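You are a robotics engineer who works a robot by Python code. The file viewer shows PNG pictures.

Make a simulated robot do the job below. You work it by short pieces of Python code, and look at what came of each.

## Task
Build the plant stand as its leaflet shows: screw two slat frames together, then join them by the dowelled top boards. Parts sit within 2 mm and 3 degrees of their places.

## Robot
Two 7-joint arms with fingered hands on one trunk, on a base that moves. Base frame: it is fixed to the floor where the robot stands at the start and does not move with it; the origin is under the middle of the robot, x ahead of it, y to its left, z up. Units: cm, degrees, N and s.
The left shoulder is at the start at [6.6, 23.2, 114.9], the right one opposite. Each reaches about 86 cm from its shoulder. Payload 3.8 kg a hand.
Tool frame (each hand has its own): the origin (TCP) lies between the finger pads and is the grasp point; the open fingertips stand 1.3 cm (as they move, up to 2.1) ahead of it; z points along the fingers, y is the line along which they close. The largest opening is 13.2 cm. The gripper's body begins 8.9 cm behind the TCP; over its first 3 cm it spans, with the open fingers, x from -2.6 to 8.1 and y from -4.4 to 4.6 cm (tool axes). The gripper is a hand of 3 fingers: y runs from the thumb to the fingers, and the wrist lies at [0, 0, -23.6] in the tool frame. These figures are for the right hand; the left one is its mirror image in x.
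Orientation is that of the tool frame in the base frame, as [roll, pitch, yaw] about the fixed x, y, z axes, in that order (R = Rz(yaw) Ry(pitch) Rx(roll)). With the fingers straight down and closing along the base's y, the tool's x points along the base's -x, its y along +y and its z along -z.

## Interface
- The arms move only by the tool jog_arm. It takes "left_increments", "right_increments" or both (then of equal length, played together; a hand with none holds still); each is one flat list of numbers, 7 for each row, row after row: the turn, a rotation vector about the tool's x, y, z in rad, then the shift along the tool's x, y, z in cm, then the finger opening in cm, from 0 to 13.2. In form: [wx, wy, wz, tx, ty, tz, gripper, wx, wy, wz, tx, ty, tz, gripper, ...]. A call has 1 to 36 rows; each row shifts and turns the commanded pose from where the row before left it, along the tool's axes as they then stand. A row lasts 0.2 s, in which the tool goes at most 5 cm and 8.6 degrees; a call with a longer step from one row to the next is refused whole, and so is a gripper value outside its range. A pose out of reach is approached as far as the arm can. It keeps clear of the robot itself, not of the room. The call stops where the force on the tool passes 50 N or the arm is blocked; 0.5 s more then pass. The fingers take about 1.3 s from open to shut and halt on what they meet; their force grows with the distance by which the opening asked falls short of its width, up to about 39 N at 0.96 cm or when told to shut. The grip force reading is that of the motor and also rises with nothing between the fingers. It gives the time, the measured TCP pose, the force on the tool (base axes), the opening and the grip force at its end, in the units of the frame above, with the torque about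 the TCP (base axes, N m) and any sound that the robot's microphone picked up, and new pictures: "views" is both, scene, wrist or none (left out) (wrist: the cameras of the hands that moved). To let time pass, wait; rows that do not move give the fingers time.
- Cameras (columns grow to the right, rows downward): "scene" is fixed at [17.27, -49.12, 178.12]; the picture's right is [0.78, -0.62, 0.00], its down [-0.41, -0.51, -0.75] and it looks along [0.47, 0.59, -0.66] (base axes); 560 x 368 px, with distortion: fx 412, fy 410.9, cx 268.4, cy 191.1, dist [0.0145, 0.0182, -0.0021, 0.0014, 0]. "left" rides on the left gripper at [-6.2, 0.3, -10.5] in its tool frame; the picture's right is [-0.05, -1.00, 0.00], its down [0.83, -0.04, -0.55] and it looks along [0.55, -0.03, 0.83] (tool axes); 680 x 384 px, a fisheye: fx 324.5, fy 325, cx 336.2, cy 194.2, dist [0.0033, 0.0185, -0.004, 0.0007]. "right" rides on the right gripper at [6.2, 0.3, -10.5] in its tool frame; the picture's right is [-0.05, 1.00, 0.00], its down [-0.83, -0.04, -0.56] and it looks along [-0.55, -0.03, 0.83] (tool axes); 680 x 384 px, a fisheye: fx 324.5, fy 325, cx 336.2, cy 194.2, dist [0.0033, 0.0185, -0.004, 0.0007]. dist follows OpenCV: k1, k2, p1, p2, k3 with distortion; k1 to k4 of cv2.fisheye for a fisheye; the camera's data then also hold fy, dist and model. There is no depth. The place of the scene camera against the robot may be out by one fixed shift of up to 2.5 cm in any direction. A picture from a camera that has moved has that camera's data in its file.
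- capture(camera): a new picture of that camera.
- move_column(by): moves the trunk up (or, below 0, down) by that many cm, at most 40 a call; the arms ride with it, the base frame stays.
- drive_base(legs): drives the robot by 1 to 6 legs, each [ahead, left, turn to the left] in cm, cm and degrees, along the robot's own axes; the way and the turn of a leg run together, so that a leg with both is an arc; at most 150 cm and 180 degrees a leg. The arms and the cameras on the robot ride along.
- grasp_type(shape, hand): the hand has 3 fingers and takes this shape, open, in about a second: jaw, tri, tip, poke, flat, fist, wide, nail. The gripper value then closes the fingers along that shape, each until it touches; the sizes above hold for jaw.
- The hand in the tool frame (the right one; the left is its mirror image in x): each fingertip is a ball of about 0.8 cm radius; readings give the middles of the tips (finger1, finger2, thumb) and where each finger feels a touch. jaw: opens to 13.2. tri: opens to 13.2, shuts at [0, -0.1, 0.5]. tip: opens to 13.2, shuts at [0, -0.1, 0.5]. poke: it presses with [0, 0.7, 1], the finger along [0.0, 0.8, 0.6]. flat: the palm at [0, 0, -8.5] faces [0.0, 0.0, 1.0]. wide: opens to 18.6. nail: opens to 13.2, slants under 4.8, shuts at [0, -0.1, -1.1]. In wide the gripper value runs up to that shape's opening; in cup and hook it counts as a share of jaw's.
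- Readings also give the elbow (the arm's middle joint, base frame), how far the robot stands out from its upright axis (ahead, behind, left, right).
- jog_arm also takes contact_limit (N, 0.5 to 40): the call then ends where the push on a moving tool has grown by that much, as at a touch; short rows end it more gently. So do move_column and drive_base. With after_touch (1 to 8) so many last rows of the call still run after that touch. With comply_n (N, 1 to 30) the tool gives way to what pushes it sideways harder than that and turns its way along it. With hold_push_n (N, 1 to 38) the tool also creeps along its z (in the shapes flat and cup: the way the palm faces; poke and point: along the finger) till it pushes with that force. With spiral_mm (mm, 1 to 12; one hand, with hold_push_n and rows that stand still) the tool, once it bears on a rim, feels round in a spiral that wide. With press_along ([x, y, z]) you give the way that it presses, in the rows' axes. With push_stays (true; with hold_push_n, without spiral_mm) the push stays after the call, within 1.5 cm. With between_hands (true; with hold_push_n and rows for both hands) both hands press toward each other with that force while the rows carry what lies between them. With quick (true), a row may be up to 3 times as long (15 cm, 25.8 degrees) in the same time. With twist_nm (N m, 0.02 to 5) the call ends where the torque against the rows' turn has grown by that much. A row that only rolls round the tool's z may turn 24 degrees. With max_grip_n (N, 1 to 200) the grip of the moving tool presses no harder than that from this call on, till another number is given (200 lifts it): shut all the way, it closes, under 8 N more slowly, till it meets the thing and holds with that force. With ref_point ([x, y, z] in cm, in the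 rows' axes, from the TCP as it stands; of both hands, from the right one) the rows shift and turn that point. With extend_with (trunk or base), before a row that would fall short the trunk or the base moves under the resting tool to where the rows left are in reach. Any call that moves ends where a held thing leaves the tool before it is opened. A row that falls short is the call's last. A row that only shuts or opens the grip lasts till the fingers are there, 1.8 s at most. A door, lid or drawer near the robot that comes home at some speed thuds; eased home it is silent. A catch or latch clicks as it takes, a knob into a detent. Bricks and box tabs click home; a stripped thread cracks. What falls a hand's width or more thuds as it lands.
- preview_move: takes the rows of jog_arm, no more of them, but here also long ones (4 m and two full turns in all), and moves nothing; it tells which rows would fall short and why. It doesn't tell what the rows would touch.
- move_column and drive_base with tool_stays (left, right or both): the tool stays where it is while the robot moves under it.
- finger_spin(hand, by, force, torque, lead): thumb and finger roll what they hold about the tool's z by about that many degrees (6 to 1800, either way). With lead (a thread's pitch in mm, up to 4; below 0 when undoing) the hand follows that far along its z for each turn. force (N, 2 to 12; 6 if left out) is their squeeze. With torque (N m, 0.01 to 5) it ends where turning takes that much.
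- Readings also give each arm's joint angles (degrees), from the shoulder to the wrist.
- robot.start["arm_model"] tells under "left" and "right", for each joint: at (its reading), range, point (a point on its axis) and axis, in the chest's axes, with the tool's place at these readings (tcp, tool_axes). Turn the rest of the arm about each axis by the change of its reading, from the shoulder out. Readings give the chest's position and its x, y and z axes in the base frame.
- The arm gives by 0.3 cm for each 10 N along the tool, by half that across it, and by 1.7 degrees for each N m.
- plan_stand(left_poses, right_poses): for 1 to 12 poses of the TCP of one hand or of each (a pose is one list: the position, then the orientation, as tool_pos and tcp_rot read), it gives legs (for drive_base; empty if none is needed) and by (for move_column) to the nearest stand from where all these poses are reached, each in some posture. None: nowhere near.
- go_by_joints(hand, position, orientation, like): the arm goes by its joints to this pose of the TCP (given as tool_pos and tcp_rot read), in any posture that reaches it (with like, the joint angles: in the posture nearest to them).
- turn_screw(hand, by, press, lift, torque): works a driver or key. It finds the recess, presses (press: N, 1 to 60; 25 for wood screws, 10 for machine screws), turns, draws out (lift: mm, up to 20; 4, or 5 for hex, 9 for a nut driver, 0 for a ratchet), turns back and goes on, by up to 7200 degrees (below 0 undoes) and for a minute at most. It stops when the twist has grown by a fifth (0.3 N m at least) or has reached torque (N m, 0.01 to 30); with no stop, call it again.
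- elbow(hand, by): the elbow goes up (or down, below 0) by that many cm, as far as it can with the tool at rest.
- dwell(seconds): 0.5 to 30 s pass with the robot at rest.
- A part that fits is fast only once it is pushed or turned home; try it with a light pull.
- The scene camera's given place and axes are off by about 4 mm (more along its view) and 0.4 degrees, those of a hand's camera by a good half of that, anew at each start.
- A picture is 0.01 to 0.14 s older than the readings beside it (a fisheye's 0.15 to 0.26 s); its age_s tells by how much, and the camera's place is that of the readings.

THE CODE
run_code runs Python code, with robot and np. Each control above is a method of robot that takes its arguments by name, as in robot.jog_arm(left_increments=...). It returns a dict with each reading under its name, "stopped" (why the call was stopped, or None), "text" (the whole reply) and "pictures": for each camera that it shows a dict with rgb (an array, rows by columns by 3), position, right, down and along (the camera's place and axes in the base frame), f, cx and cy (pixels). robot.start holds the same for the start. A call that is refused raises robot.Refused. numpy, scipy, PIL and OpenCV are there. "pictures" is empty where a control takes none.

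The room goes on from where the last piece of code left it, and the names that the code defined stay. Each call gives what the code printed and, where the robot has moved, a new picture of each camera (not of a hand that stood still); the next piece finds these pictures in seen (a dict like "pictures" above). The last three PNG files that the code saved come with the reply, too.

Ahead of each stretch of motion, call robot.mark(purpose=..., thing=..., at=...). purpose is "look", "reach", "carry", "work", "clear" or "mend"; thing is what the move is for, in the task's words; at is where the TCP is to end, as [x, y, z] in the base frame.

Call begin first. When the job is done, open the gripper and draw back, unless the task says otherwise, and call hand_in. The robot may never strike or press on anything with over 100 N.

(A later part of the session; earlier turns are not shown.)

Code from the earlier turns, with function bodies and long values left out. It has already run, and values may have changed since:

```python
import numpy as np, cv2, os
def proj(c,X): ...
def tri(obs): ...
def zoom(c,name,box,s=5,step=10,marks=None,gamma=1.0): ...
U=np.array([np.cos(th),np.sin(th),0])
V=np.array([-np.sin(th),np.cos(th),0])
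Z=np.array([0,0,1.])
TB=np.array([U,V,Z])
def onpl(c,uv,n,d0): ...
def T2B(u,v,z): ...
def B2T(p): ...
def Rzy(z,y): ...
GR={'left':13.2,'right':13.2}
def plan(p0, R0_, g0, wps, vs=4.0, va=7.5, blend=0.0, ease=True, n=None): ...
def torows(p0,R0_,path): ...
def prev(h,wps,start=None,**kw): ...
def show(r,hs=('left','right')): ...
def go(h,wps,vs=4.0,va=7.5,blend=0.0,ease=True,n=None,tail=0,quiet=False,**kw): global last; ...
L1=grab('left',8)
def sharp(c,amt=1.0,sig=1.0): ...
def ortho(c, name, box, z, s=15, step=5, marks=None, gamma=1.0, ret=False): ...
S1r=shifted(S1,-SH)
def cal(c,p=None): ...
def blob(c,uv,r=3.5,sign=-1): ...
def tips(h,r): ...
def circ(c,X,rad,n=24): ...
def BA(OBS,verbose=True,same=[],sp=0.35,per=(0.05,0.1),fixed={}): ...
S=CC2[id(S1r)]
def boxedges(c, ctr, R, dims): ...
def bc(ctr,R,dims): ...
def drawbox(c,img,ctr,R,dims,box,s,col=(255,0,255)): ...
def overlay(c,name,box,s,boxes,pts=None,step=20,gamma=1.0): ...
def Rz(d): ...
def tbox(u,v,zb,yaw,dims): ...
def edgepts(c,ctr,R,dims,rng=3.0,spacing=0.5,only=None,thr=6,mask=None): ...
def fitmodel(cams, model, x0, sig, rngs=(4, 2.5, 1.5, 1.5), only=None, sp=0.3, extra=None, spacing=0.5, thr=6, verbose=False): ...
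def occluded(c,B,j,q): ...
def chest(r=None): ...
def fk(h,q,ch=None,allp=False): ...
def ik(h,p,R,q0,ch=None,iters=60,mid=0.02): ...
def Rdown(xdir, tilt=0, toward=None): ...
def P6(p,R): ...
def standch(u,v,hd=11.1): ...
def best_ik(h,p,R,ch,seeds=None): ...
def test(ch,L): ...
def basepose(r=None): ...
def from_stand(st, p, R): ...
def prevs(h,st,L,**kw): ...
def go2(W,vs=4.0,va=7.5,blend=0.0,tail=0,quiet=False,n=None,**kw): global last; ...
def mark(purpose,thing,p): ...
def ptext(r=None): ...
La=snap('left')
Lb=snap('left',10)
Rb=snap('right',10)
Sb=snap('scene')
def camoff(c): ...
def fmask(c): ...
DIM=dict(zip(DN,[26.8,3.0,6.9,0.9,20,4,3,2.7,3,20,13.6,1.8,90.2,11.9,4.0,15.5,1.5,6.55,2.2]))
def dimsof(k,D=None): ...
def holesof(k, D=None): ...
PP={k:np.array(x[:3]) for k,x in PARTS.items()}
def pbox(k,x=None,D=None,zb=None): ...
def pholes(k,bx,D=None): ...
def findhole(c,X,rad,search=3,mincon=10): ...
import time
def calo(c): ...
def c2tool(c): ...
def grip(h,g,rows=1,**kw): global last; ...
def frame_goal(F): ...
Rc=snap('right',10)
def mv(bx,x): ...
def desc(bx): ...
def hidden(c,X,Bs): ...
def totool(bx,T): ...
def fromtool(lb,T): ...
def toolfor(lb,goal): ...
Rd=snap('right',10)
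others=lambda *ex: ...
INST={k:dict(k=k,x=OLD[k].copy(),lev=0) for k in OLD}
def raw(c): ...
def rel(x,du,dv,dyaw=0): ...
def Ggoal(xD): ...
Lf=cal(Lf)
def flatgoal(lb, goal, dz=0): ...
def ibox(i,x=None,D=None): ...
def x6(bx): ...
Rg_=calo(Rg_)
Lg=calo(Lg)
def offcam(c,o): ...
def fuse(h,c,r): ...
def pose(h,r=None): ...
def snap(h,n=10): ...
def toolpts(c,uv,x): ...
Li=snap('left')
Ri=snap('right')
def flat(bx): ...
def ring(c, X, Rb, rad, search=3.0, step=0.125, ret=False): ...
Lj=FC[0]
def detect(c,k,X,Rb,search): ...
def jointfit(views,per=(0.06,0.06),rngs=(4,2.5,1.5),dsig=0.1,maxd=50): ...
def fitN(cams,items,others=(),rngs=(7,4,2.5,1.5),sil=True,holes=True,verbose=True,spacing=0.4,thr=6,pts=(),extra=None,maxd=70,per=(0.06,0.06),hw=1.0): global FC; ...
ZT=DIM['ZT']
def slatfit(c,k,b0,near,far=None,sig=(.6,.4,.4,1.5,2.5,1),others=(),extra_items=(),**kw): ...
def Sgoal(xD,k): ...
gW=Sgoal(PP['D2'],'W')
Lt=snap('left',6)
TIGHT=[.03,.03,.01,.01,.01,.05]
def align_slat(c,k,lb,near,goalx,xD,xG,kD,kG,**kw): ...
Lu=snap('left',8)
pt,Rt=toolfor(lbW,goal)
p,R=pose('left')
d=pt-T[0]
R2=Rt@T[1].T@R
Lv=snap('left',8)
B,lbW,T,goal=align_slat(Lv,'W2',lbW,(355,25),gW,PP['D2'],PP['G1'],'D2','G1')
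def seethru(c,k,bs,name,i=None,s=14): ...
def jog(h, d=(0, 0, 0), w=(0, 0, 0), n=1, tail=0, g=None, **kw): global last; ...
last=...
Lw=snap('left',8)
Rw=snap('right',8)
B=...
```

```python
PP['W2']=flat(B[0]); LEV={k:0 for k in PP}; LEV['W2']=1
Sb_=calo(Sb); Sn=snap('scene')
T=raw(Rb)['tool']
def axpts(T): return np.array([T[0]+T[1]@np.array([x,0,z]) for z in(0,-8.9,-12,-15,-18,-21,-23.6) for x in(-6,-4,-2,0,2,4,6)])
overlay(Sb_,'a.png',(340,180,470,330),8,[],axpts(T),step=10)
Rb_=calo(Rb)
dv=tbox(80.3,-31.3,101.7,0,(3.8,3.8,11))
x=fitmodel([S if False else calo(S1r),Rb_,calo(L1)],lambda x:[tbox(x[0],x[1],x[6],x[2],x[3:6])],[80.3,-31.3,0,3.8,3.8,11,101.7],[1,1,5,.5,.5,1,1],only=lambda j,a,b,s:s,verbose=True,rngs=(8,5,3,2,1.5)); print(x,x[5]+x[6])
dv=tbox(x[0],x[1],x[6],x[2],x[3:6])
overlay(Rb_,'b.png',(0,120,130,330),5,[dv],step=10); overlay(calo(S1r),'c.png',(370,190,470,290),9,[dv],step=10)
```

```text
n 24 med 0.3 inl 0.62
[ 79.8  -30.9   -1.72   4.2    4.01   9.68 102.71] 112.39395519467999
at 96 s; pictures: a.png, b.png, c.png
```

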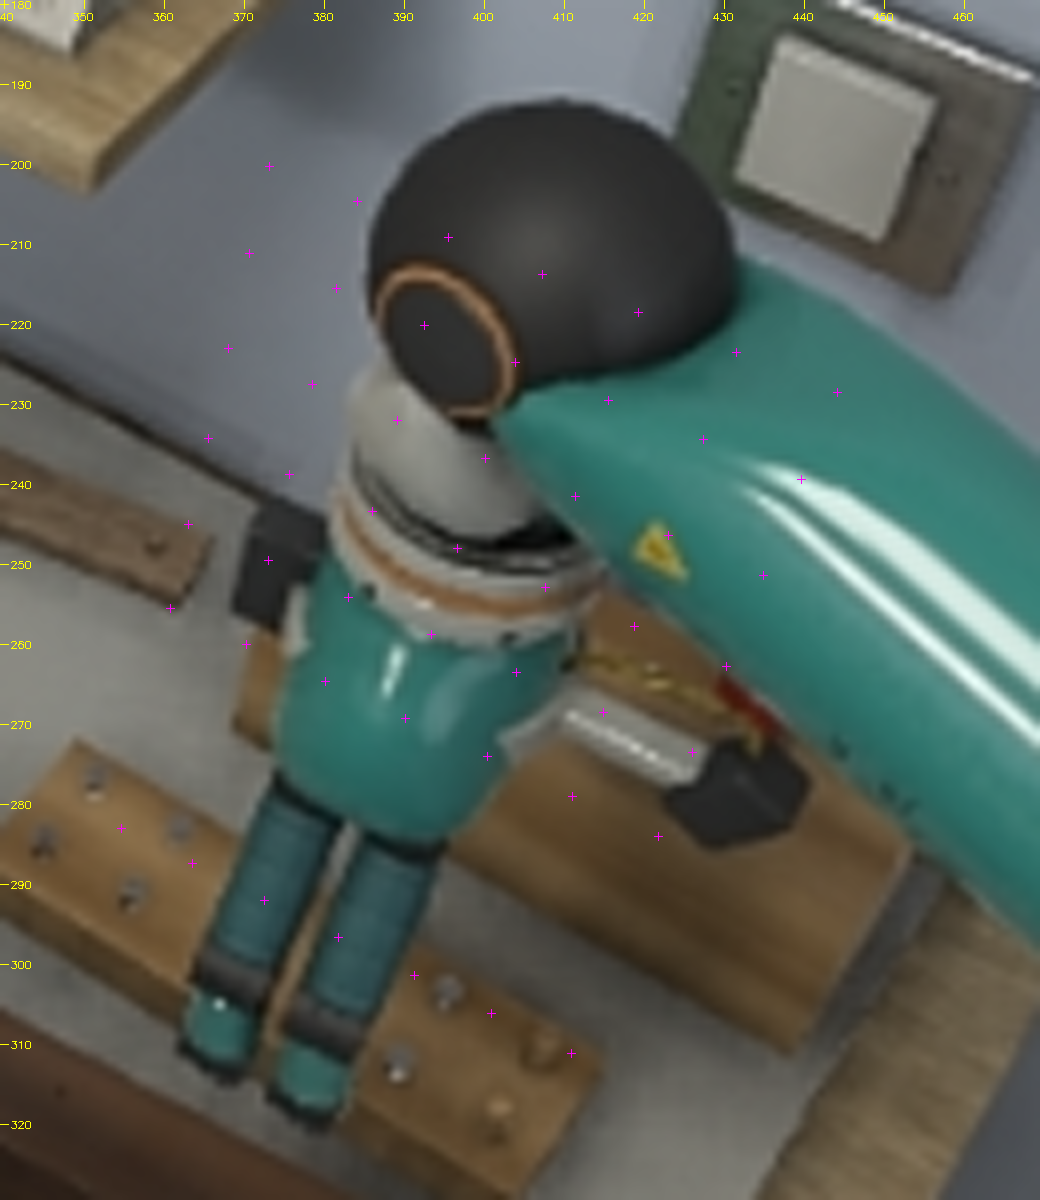

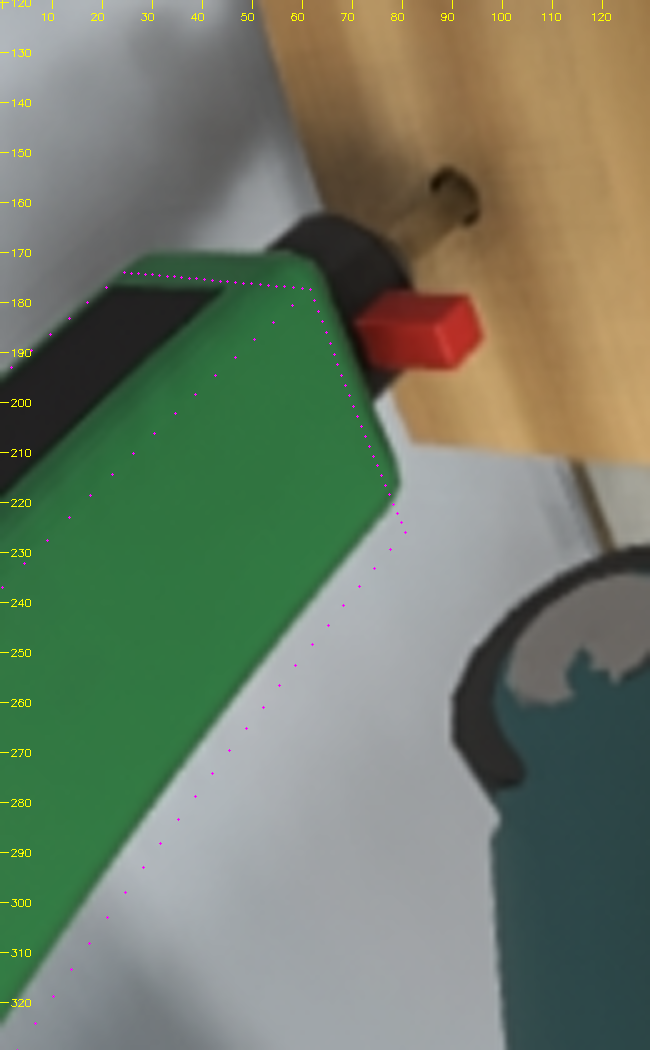

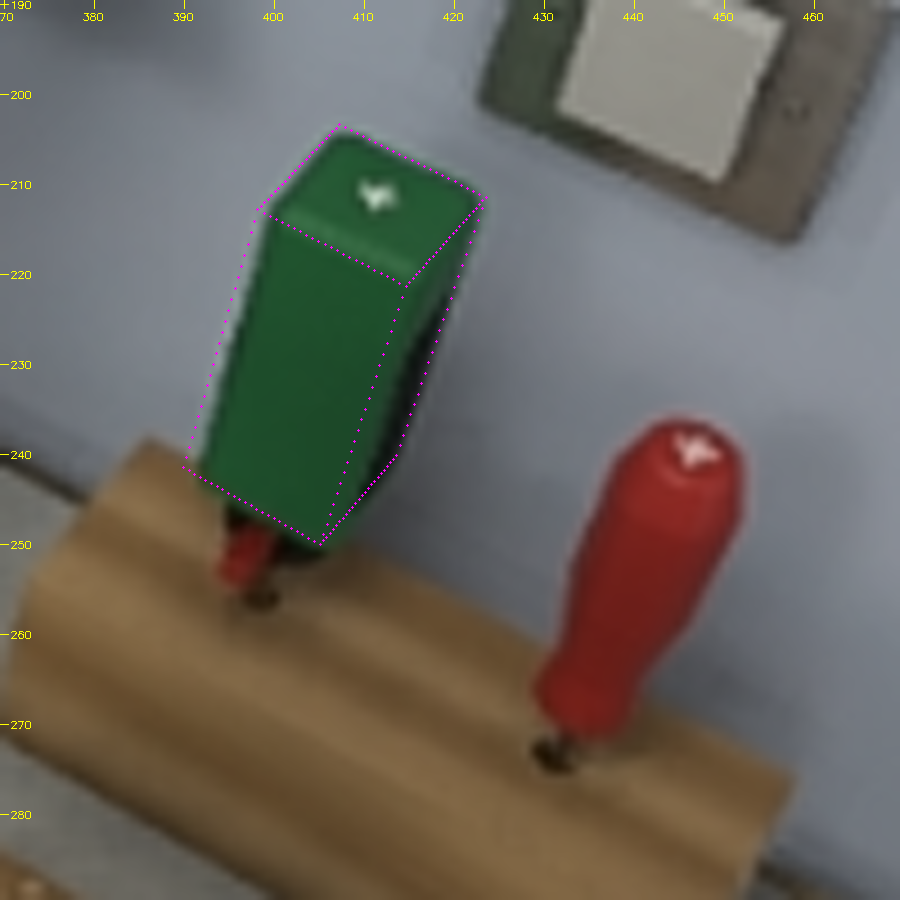

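```python
hD=rel(PP['D2'],-6.8,0); pH=T2B(hD[0],hD[1],96.5); RH=Rdown(-V)
p,R=pose('left'); WL=[(p+Z*3.5,R,8.0),(pH+Z*1.5+U*3,RH,2.0),(pH,RH,0.0)]
WR=[(T2B(64,-45,114),Rz(-50)@Rdown(-V),6),(T2B(69,-32,110),Rdown(-U),5.4)]
print(prev('left',WL+[(pH-Z*2.2,RH,0)],vs=3)); 
mark('reach','screwdriver',T2B(80,-31.2,104.5))
go('left',WL,vs=3.5,blend=0.5,max_grip_n=200); print(last['left_fingertips'],B2T(last['left_elbow']))
t=prev('right',WR+[(T2B(80,-31.2,106),Rdown(-U),5.4),(T2B(80,-31.2,104),Rdown(-U),5.4),(T2B(80,-31.2,112.5),Rdown(-U),5.4)],vs=4,blend=1); print(t)
if t.startswith('every'):
    go('right',WR,blend=1,tail=2); print(B2T(last['right_elbow']))
    Rx=snap('right'); Lx=snap('left'); zoom(Rx,'a.png',(160,0,520,384),3,20)
```

```text
left hand would fall short: row 7, 8 (row 7: the arm would meet the robot's body; short by 2.2 cm and 0.0 degrees; the last pose is in reach with the trunk moved by -10.0 cm; with extend_with the robot looks for a place from which the rows are in reach)
left fingertips at the last pose, as now bent (base frame): [[42.0, -11.3, 93.7], [42.5, -13.7, 93.7], [51.8, -10.7, 93.8]]
left T [ 46.36 -20.69  97.45] rot [-179.7, -0.1, -78.9] F [0.2, 0.5, -0.9] w 1.44 gf 3.2 J [123.5, 41.2, -74.3, 132.2, -73.6, 82.2, 117.6]
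  err [ 2.62 -0.24  0.99] 0.29 t 97.6
[[-1.2, 1.55, 0.43], [1.25, 1.44, 0.43], [-0.02, -1.61, 0.37]] [ 57.31   6.93 124.16]
every row is in reach
right fingertips at the last pose, as now bent (base frame): [[82.6, -11.3, 112.1], [85.0, -10.8, 112.1], [85.5, -19.6, 112.2]]
right T [ 69.05 -32.17 110.2 ] rot [-179.8, -0.1, -168.9] F [0.4, -0.1, 0.4] w 5.48 gf 0.0 J [127.5, 56.6, -75.9, 89.9, -67.1, 100.6, 153.8]
  err [ 0.03 -0.07  0.1 ] 0.1 t 101.1
[ 53.69 -57.1  127.03]
at 101 s; pictures: scene, right, left, a.png
```

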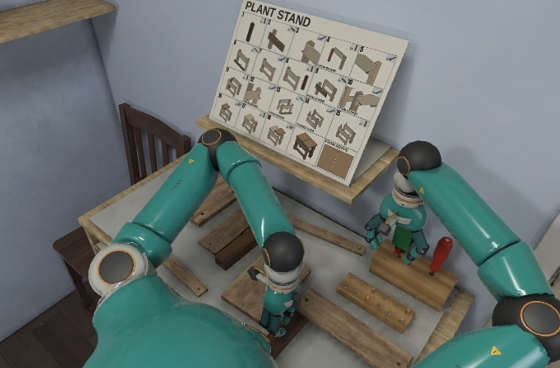

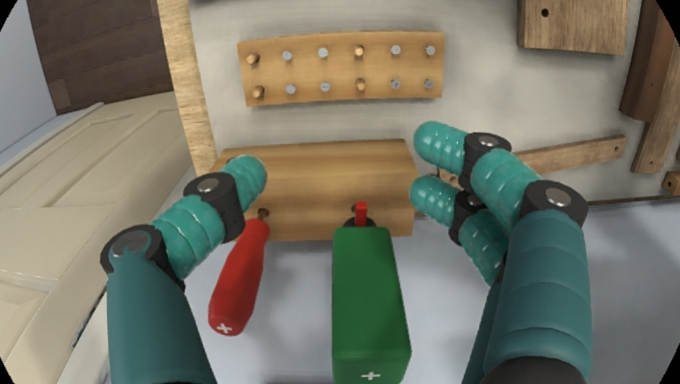

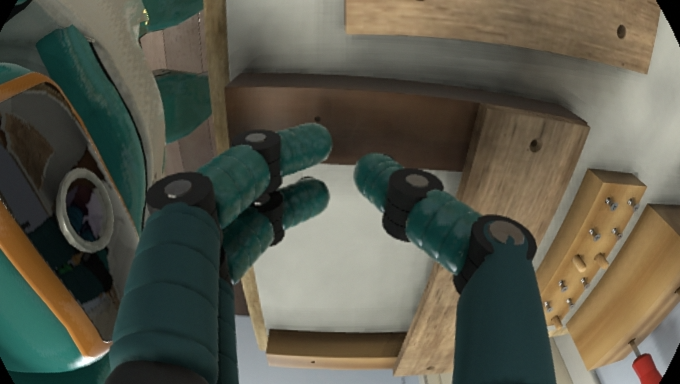

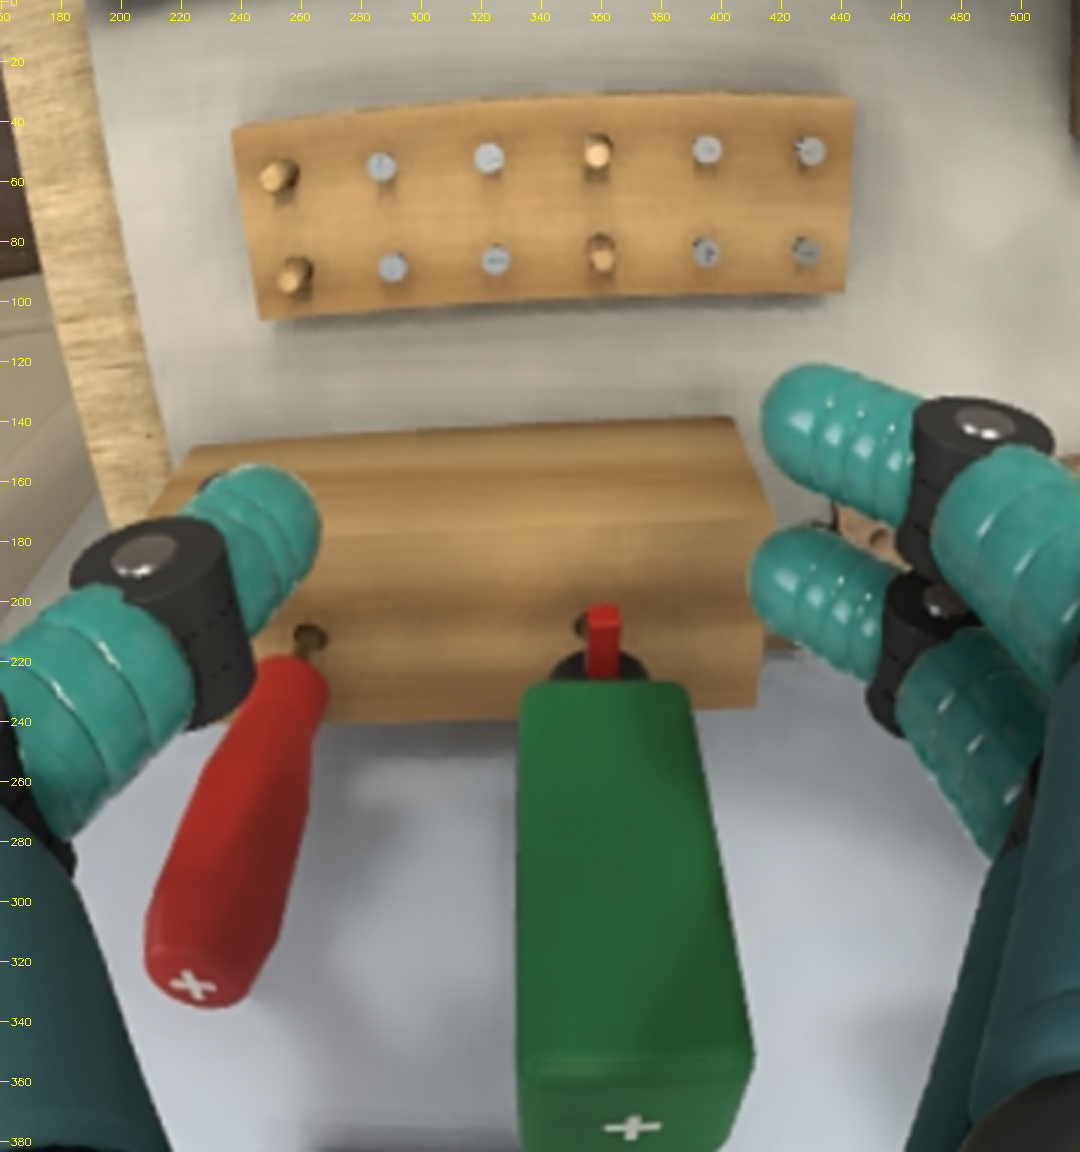

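```python
INST['W2n']=dict(k='W2',x=PP['W2'].copy(),lev=1)
Lt_=FCt=None
for c in(Lw,Lx,Rw): raw(c)['inst']=['W2n','D2n','G1n','B2n']
raw(Rx)['inst']=['B2n','D1','W1','N2']
VW2=[S1r,La,Lb,Rb,Rc,Rd,Lf,Lg,Rg_,Li,Ri,Lj,Lw,Lx,Rx]
for c in(Lw,Lx,Rx): raw(c)['off']=np.zeros(6)
t0=time.time(); jointfit(VW2,rngs=(3,2,1.5),maxd=55,dsig=0.04); print(time.time()-t0)
zoom(Lw,'a.png',(430,90,650,350),5,10); zoom(Lx,'b.png',(500,120,680,384),5,10)
```

```text
cost 171.2 edge med [0.13, 0.23, 0.21, 0.18, 0.2, 0.22, 0.2, 0.12, 0.2, 0.23, 0.21, 0.2, 0.16, 0.25, 0.17] holes 49 0.1
{'scene': array([-0.74, -0.82,  1.75, -0.15, -0.25,  0.02]), 'left': array([-0.16,  0.  ,  0.14, -0.03, -0.13, -0.01]), 'right': array([ 0.06,  0.03,  0.1 ,  0.11, -0.34, -0.23])}
[[-0.   -0.    0.   -0.   -0.    0.  ]
 [-0.04 -0.06  0.04 -0.02 -0.03  0.04]
 [ 0.18  0.05 -0.02 -0.02  0.01  0.04]
 [ 0.06  0.05  0.04  0.    0.01 -0.04]
 [ 0.02 -0.01 -0.02  0.01  0.    0.  ]
 [ 0.16 -0.07 -0.12  0.04  0.01 -0.01]
 [-0.01 -0.07 -0.03  0.01  0.04  0.03]
 [-0.    0.01  0.06  0.    0.01  0.01]
 [-0.07 -0.01  0.    0.01 -0.03 -0.  ]
 [-0.04  0.03  0.02 -0.02  0.   -0.  ]
 [-0.01 -0.01  0.01  0.01 -0.01 -0.  ]
 [ 0.05  0.03  0.03  0.02  0.   -0.09]
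 [-0.02  0.03  0.    0.01 -0.02 -0.03]
 [-0.06 -0.05 -0.05 -0.   -0.02  0.02]
 [-0.05  0.03  0.05 -0.03 -0.03  0.01]]
{'Ls': 26.73, 'wN': 3.09, 'wW': 7.01, 'ts': 0.88, 'Ll': 19.96, 'wD': 3.97, 'tD': 2.97, 'wG': 2.68, 'tG': 2.93, 'LB': 19.94, 'wB': 13.6, 'tB': 1.74, 'ZT': 90.21, 'hs': 11.8, 'h1': 3.99, 'h2': 15.44, 'ho': 1.53, 'bh': 6.49, 'bo': 2.15}
{'B1': array([68.33, 26.49, -0.41]), 'B2': array([55.77, -8.53,  3.87]), 'B2n': array([55.76, -8.52,  4.06]), 'D1': array([ 62.21,   4.45, 178.03]), 'D2': array([ 59.84, -35.  , -83.22]), 'D2n': array([ 50.64, -20.47,  -0.2 ]), 'G1': array([ 49.28,  12.03, -89.26]), 'G1g': array([ 50.57, -43.58,  92.42,  -0.11,   0.  ,  -0.32]), 'G1n': array([ 50.53, -44.  ,  -0.06]), 'G2': array([ 82.22,  28.85, -89.87]), 'N1': array([44.29, 15.34, 86.41]), 'N2': array([79.02, -8.58, 99.55]), 'W1': array([67.38, 12.09,  0.32]), 'W2': array([67.79, 43.88,  0.4 ]), 'W2n': array([ 56.55, -31.84, -90.21])}
35.65310454368591
at 101 s; pictures: a.png, b.png
```

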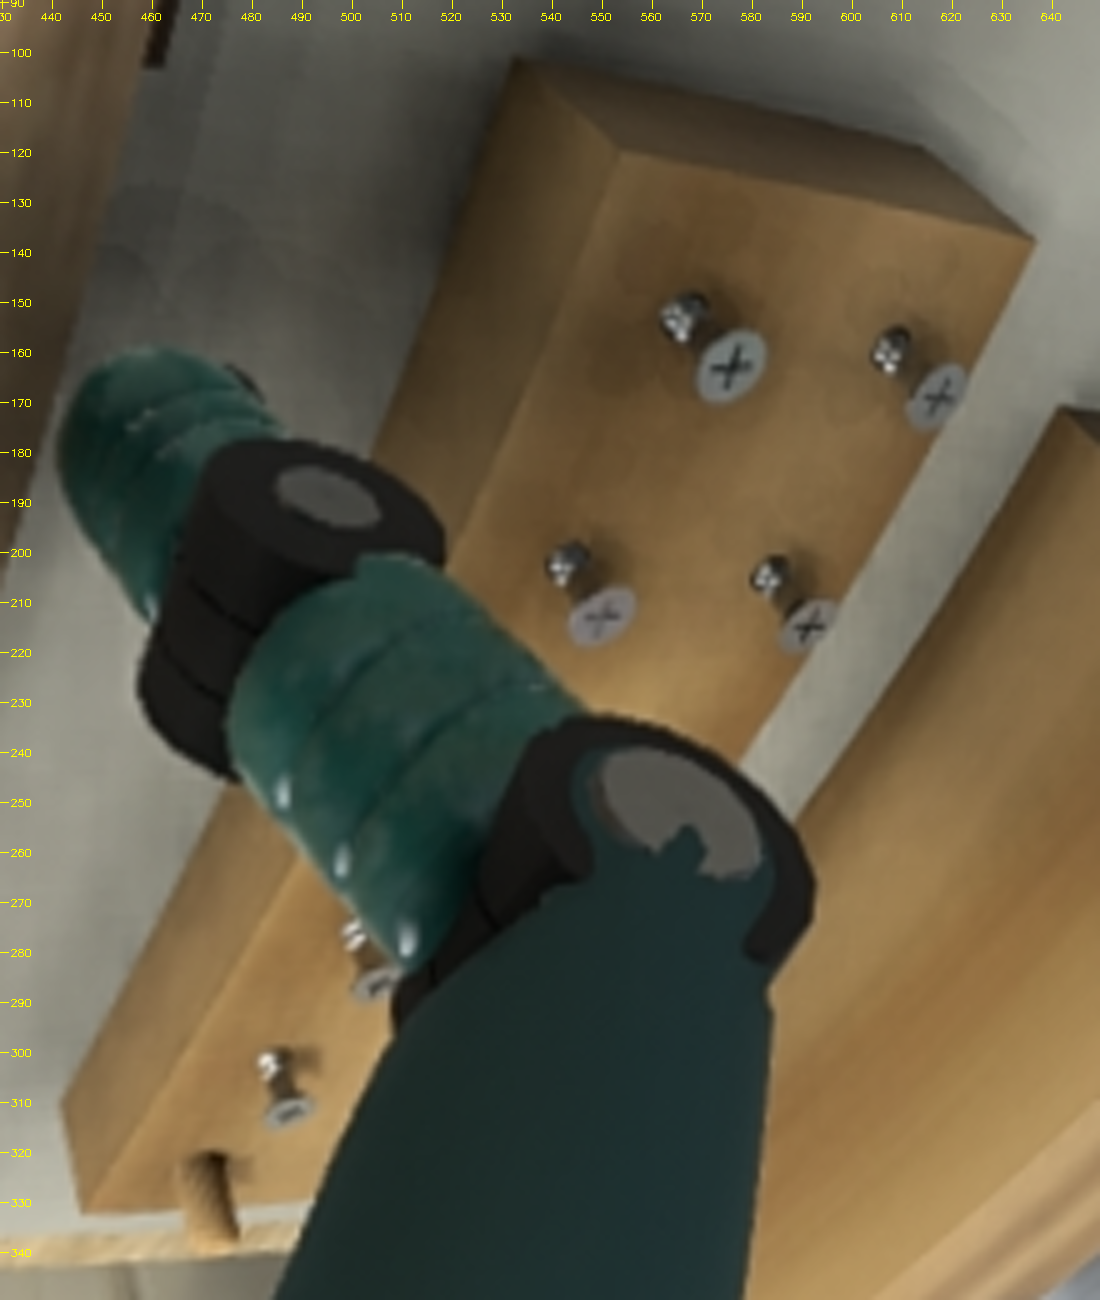

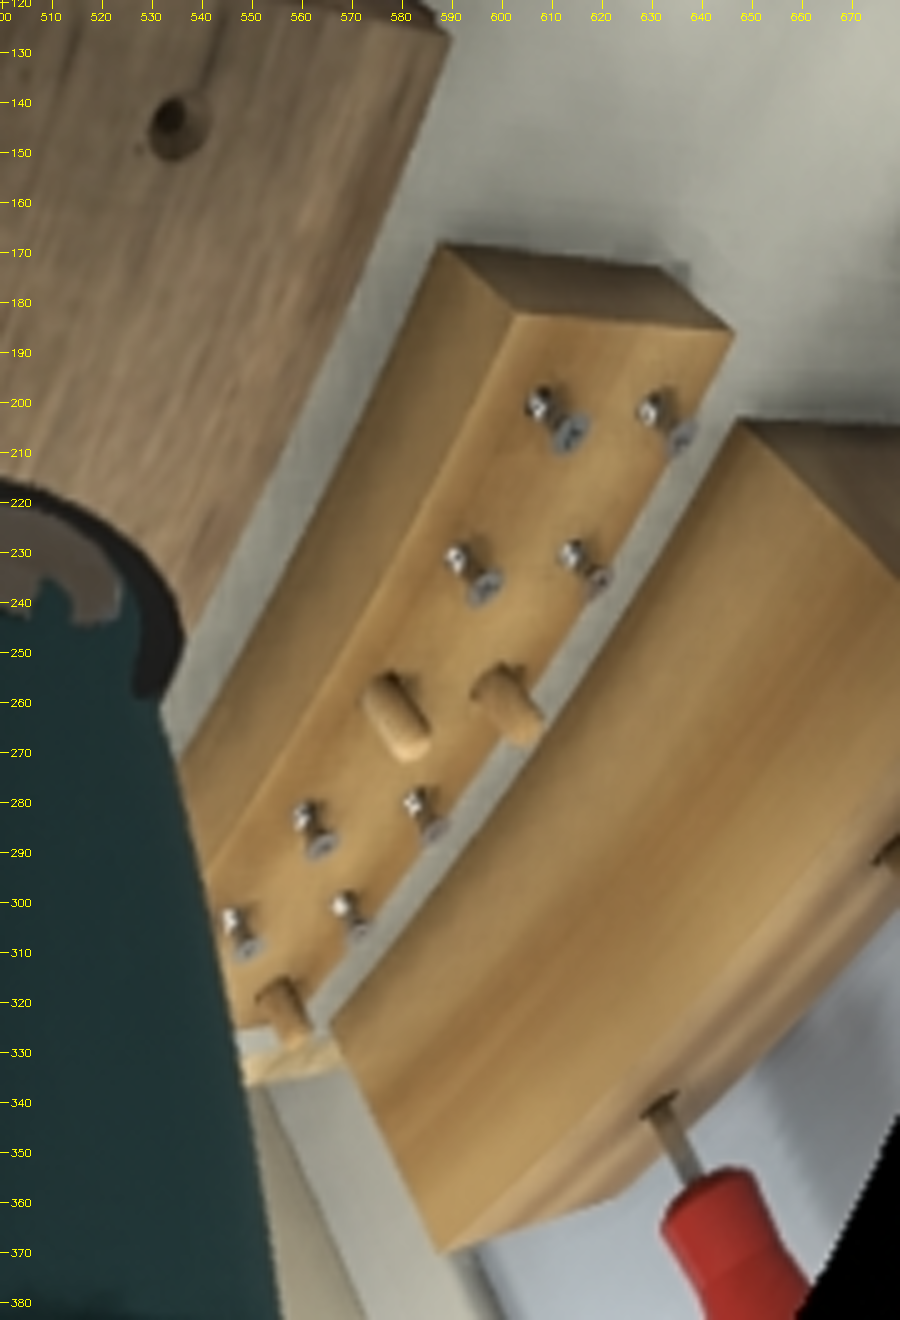

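```python
ZT=DIM['ZT']
for k,i in dict(D2='D2n',B2='B2n',G1='G1n',B1='B1',D1='D1',G2='G2',N1='N1',N2='N2',W1='W1',W2='W2n').items(): PP[k]=INST[i]['x'].copy()
cRx,cLw,cLx,cRb,cS=calo(Rx),calo(Lw),calo(Lx),calo(Rb),calo(S1r)
O={'s00':[(cRx,(430.5,49.7)),(cLw,(576,163)),(cLx,(613.6,206.5)),(cRb,(253.8,205.3))],
's10':[(cRx,(428.7,83.3)),(cLw,(617.3,169)),(cLx,(636,207))],
's01':[(cRx,(395.3,49.4)),(cLw,(550,212.7)),(cLx,(596.6,237))],
's11':[(cRx,(395.3,83.8)),(cLw,(591.7,214.7)),(cLx,(619.7,235))],
's03':[(cRx,(322.6,52)),(cLw,(504.7,286.5)),(cLx,(564,288.5)),(cRb,(245.7,111.6))],
's13':[(cRx,(324.8,86.2)),(cLx,(586.7,285)),(cRb,(209.8,112))],
's04':[(cRx,(286.6,55)),(cLw,(487.4,312)),(cLx,(549.5,309)),(cRb,(243.8,74.2))],
's14':[(cRx,(290.4,88.8)),(cLx,(571.7,305.5)),(cRb,(206.4,75.2))],
'd02':[(cRx,(358.6,51)),(cLx,(582.5,269)),(cRb,(246.5,148))],
'd12':[(cRx,(360.5,86)),(cLx,(605.5,265.7)),(cRb,(212.5,148))],
'd05':[(cRx,(251,58.7)),(cLw,(473.5,338.5)),(cRb,(241.3,34.5))],
'd15':[(cRx,(256,92.5)),(cLx,(559.5,327)),(cRb,(201.7,36.3))],
'gtop':[(cRx,(370.5,375.3)),(cS,(411.3,211.2))],'rtop':[(cRx,(223.7,327.8)),(cS,(446.7,239.7))],
'ghole':[(cRx,(357,208)),(cRb,(90.3,159)),(cS,(398.3,256))],'rhole':[(cRx,(263,212.3)),(cRb,(66.5,56.7)),(cLx,(631.5,341))],
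'bar':[(cRx,(360.7,204)),(cRb,(93,185.5))]}
LM={}
for k,o in O.items():
    LM[k],e=tri(o); print(k,B2T(LM[k]),e)
a=onpl(cRx,[(333,230),(389,230),(331.5,352),(411,350)],U,78.6); print(B2T(a))
```

```text
s00 [ 66.99 -24.4   93.1 ] [0.12, 0.07, 0.04, 0.15]
s10 [ 69.91 -24.32  93.22] [0.04, 0.03, 0.04]
s01 [ 66.95 -27.32  93.18] [0.02, 0.02, 0.02]
s11 [ 69.99 -27.27  93.18] [0.05, 0.06, 0.08]
s03 [ 67.   -33.39  93.14] [0.05, 0.04, 0.04, 0.05]
s13 [ 70.03 -33.35  93.07] [0.04, 0.05, 0.02]
s04 [ 67.04 -36.37  93.13] [0.03, 0.03, 0.06, 0.04]
s14 [ 70.05 -36.35  93.08] [0.03, 0.05, 0.03]
d02 [ 67.02 -30.44  93.57] [0.06, 0.06, 0.07]
d12 [ 70.01 -30.35  93.54] [0.03, 0.08, 0.07]
d05 [ 67.   -39.37  93.64] [0.09, 0.08, 0.07]
d15 [ 70.04 -39.36  93.54] [0.08, 0.1, 0.08]
gtop [ 79.61 -30.88 112.89] [0.04, 0.04]
rtop [ 79.78 -39.85 109.74] [0.06, 0.06]
ghole [ 80.08 -31.04  97.02] [0.04, 0.05, 0.05]
rhole [ 80.   -39.56  97.22] [0.04, 0.09, 0.05]
bar [ 77.12 -30.84 100.57] [0.01, 0.01]
[[ 78.6  -32.98 101.71]
 [ 78.6  -28.79 101.97]
 [ 78.6  -32.89 111.92]
 [ 78.6  -28.67 112.03]]
at 101 s; pictures: none, as the robot has not moved
```

```python
SCR={(r,c):T2B(67.0+3*r,-24.35-3.004*c,93.13) for r in(0,1) for c in range(6)}
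ax=LM['gtop']-LM['ghole']; ax/=np.linalg.norm(ax); RDv=Rzy(-ax,V)
def onaxis(z): return LM['ghole']+ax*(z-LM['ghole'][2])/ax[2]
pG=onaxis(105.8)
go('right',[(pG-U*6+Z*0.6,RDv,5.5),(pG,RDv,5.5)],vs=2.5,blend=0.4,tail=1); ptext()
p,R=pose('right')
go('right',[(onaxis(103.7),RDv,5.4)],vs=0.4,ease=False,contact_limit=3); ptext()
Ry=snap('right',4); zoom(Ry,'a.png',(160,0,520,384),2,20)
```

```text
right T [ 79.94 -30.94 105.7 ] rot [-179.4, 1.4, -168.8] F [0.4, -0.3, 0.4] w 5.48 gf 0.0 J [123.7, 42.6, -79.8, 61.7, -75.9, 98.2, 136.5]
  err [ 0.09  0.08 -0.12] 0.29 t 102.9

right T [ 79.97 -31.13 103.73] rot [-179.7, 2.0, -168.9] F [0.7, 0.6, 0.4] w 5.48 gf 0.1 J [121.8, 43.7, -80.0, 64.8, -76.7, 95.7, 137.9]
  err [ 0.04 -0.07  0.01] 0.45 t 104.3
at 105 s; pictures: scene, right, a.png
```

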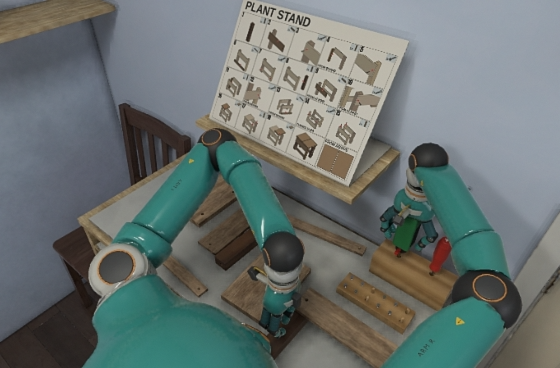

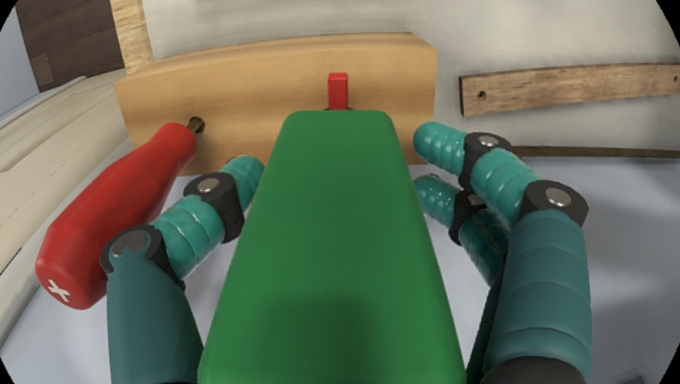

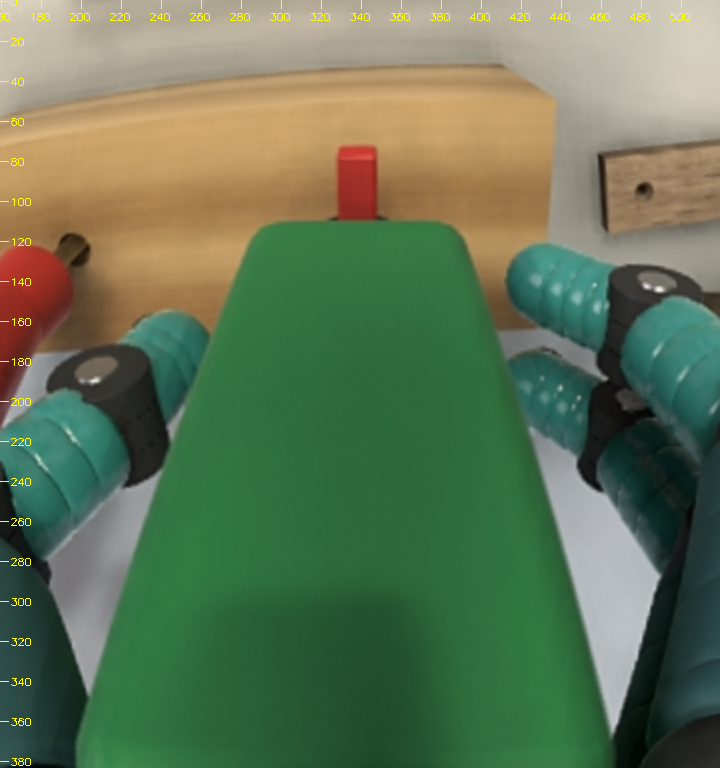

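```python
p,R=pose('right')
go('right',[(onaxis(103.05),RDv,5.4)],vs=0.22,ease=False,contact_limit=3); ptext()
```

```text
STOPPED stopped in row 4 (right hand): the force on the tool changed by as much as was asked; the commanded pose now lies on the row's line, as far along as the tool got
right T [ 79.93 -30.95 103.51] rot [-179.1, 1.9, -169.3] F [0.3, 0.0, 2.2] w 5.48 gf 0.1 J [121.9, 43.4, -80.3, 64.7, -77.0, 95.8, 138.5]
  err [-0.05 -0.01  0.5 ] 0.59 t 106.2
right_touch: [-, [-1.21, 2.08, -8.7], -]
stopped in row 4 (right hand): the force on the tool changed by as much as was asked; the commanded pose now lies on the row's line, as far along as the tool got
at 106 s; pictures: scene
```

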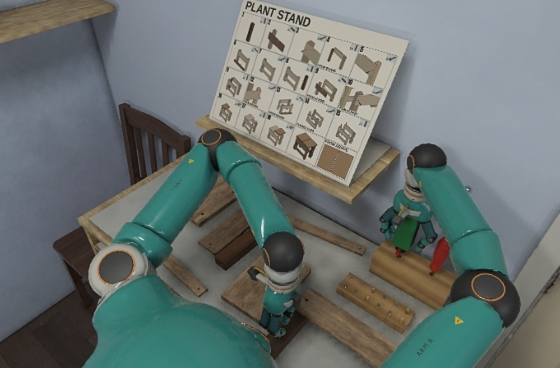

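```python
grip('right',0,max_grip_n=200); show(last,('right',))
p,R=pose('right'); TD0=(p.copy(),R.copy())
print(prev('right',[(p+ax*9,R,None),(p+ax*9-U*12,R,None)],vs=3))
mark('carry','screwdriver',p+ax*9)
go('right',[(p+ax*8,R,None)],vs=1.5,tail=2,contact_limit=25); ptext()
Rz_=snap('right',6); Lz=snap('left'); Sz=snap('scene')
zoom(Sz,'a.png',(370,180,470,300),8,10); zoom(Lz,'b.png',(580,220,680,384),6,10)
```

```text
right grip 4.92 0.1 F [0.3, -0.5, 2.4] tips [[1.19, 2.9, 0.41], [-1.22, 3.5, 0.55], [0.05, -3.52, 0.39]] 
right_touch: [-, [-1.34, 2.09, -8.64], [-0.01, -2.28, -8.37]]
right T [ 79.93 -30.94 103.5 ] rot [-179.1, 2.0, -169.4] F [0.3, -0.5, 2.4] w 4.92 gf 0.1 J [121.9, 43.4, -80.3, 64.8, -77.0, 95.8, 138.5]
every row is in reach
right fingertips at the last pose, as now bent (base frame): [[70.6, -14.8, 112.0], [72.9, -13.8, 112.1], [73.0, -20.9, 112.2]]
right T [ 79.72 -31.06 111.45] rot [-179.1, 1.9, -169.2] F [0.3, -0.6, -2.5] w 3.92 gf 39.5 J [129.0, 40.9, -78.7, 55.0, -75.0, 104.0, 134.2]
  err [ 0.1  -0.09 -0.08] 0.06 t 113.0
right_touch: [[1.07, 1.96, 0.52], [-1.2, 2.24, 0.37], [0.17, -2.09, 0.3]]
at 113 s; pictures: scene, right, a.png, b.png
```

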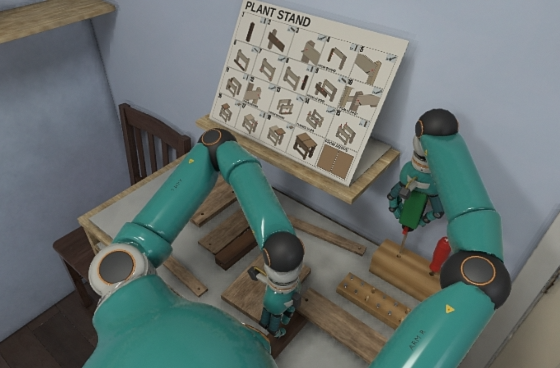

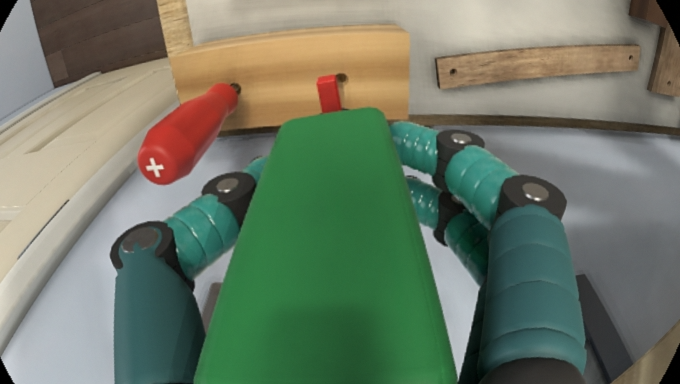

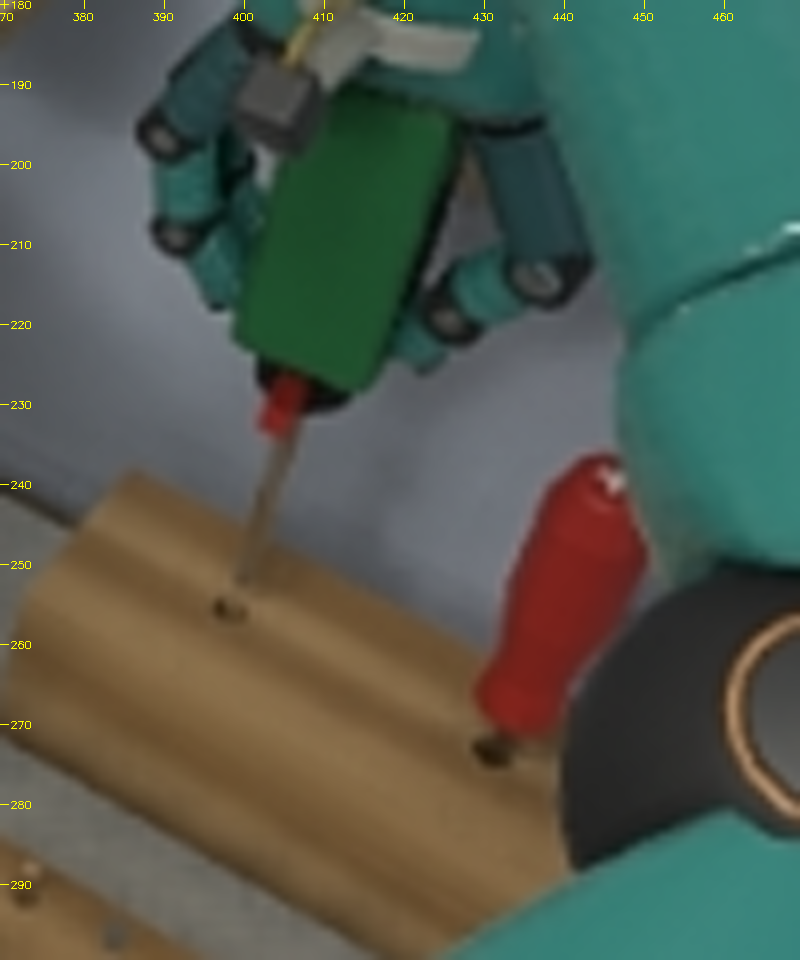

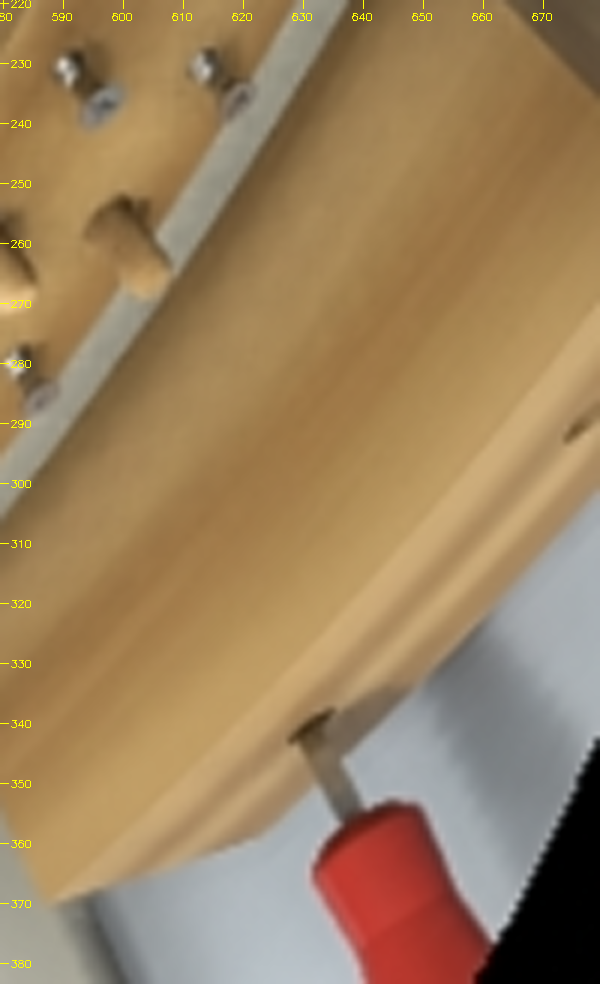

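```python
print(last['right_fingertips'])
p,R=pose('right'); cS=calo(Sz)
tipW=onpl(cS,(399.8,252.8),U,80.1)[0]; print('tip',B2T(tipW),'in tool',(tipW-p)@R)
mark('carry','screwdriver',SCR[0,4]+Z*15)
go('right',[(p+Z*1.5-U*1.5,R,None)],vs=2)
last=robot.drive_base(legs=[[-6,0,0]],tool_stays='left'); show(last); ptext(); print(B2T(basepose()[0]),last['robot x, y, heading'])
RS=Rdown(-V)
W=[(SCR[0,4]+Z*17.5+U*2,Rz(50)@Rdown(-U),None),(SCR[0,4]+Z*16,RS,None)]
print(prev('right',W,vs=3)); print(prev('left',[(pH,RH,0),(pH-Z*2.2,RH,0)],vs=3))
```

```text
[[1.25, 2.41, 0.53], [-1.24, 2.65, 0.39], [0.03, -2.75, 0.25]]
tip [ 80.1  -31.18  98.26] in tool [ 0.06  0.01 13.21]
right T [ 78.21 -31.12 113.  ] rot [-179.1, 1.9, -169.2] F [0.2, 0.7, -2.1] w 3.92 gf 38.6 J [130.2, 42.9, -77.9, 58.7, -73.8, 105.3, 136.8]
  err [-0.01 -0.04  0.  ] 0.08 t 114.0
left T [ 46.43 -20.5   97.46] rot [-179.8, -0.1, -78.9] F [0.7, -0.5, -0.3] w 0.84 gf 0.1 J [121.5, 44.0, -75.9, 123.2, -74.6, 84.3, 105.4]
right T [ 72.42 -30.92 112.93] rot [-179.1, 1.9, -169.4] F [0.2, 0.9, -3.3] w 3.92 gf 39.3 J [130.3, 42.7, -78.0, 58.5, -73.8, 105.4, 136.7]
right_touch: [[1.15, 2.0, 0.53], [-1.14, 2.26, 0.37], [0.09, -2.04, 0.27]]
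[ 14.22 -20.95   0.  ] [17.99, -17.82, 11.1]
every row is in reach
right fingertips at the last pose, as now bent (base frame): [[70.6, -24.5, 108.7], [69.8, -22.2, 108.8], [75.4, -22.3, 108.9]]
every row is in reach
left fingertips at the last pose, as now bent (base frame): [[45.4, -10.6, 93.8], [45.9, -13.0, 93.8], [48.1, -11.3, 93.9]]
at 116 s; pictures: scene, right
```

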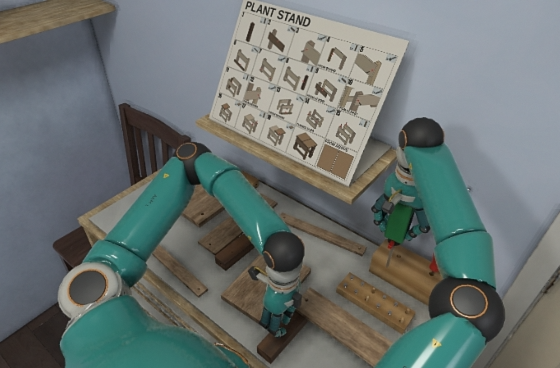

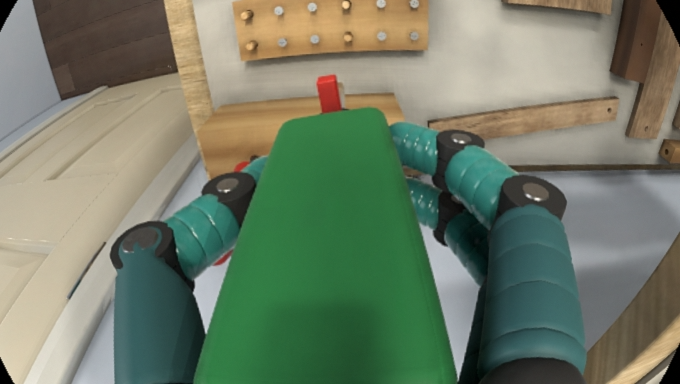

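```python
W[-1]=(SCR[0,4]+Z*14.8,RS,None)
go('right',W,vs=3,blend=0.5,tail=2); ptext(); print(B2T(last['right_elbow']))
R1_=snap('right',16); L1_=snap('left',16); S1_=snap('scene')
zoom(R1_,'a.png',(280,30,400,130),9,10); zoom(L1_,'b.png',(520,240,660,384),7,10); zoom(S1_,'c.png',(350,250,440,340),10,10)
```

```text
right T [ 67.06 -36.5  108.03] rot [179.9, 0.2, -79.0] F [1.8, 0.9, -3.4] w 3.87 gf 39.1 J [120.2, 58.1, -72.0, 84.4, -73.4, 102.5, 55.4]
  err [-0.03 -0.08  0.06] 0.2 t 119.2
right_touch: [[1.14, 1.87, 0.47], [-1.22, 2.16, 0.4], [0.08, -2.19, 0.32]]
[ 48.26 -58.62 124.38]
at 119 s; pictures: scene, right, a.png, b.png, c.png
```

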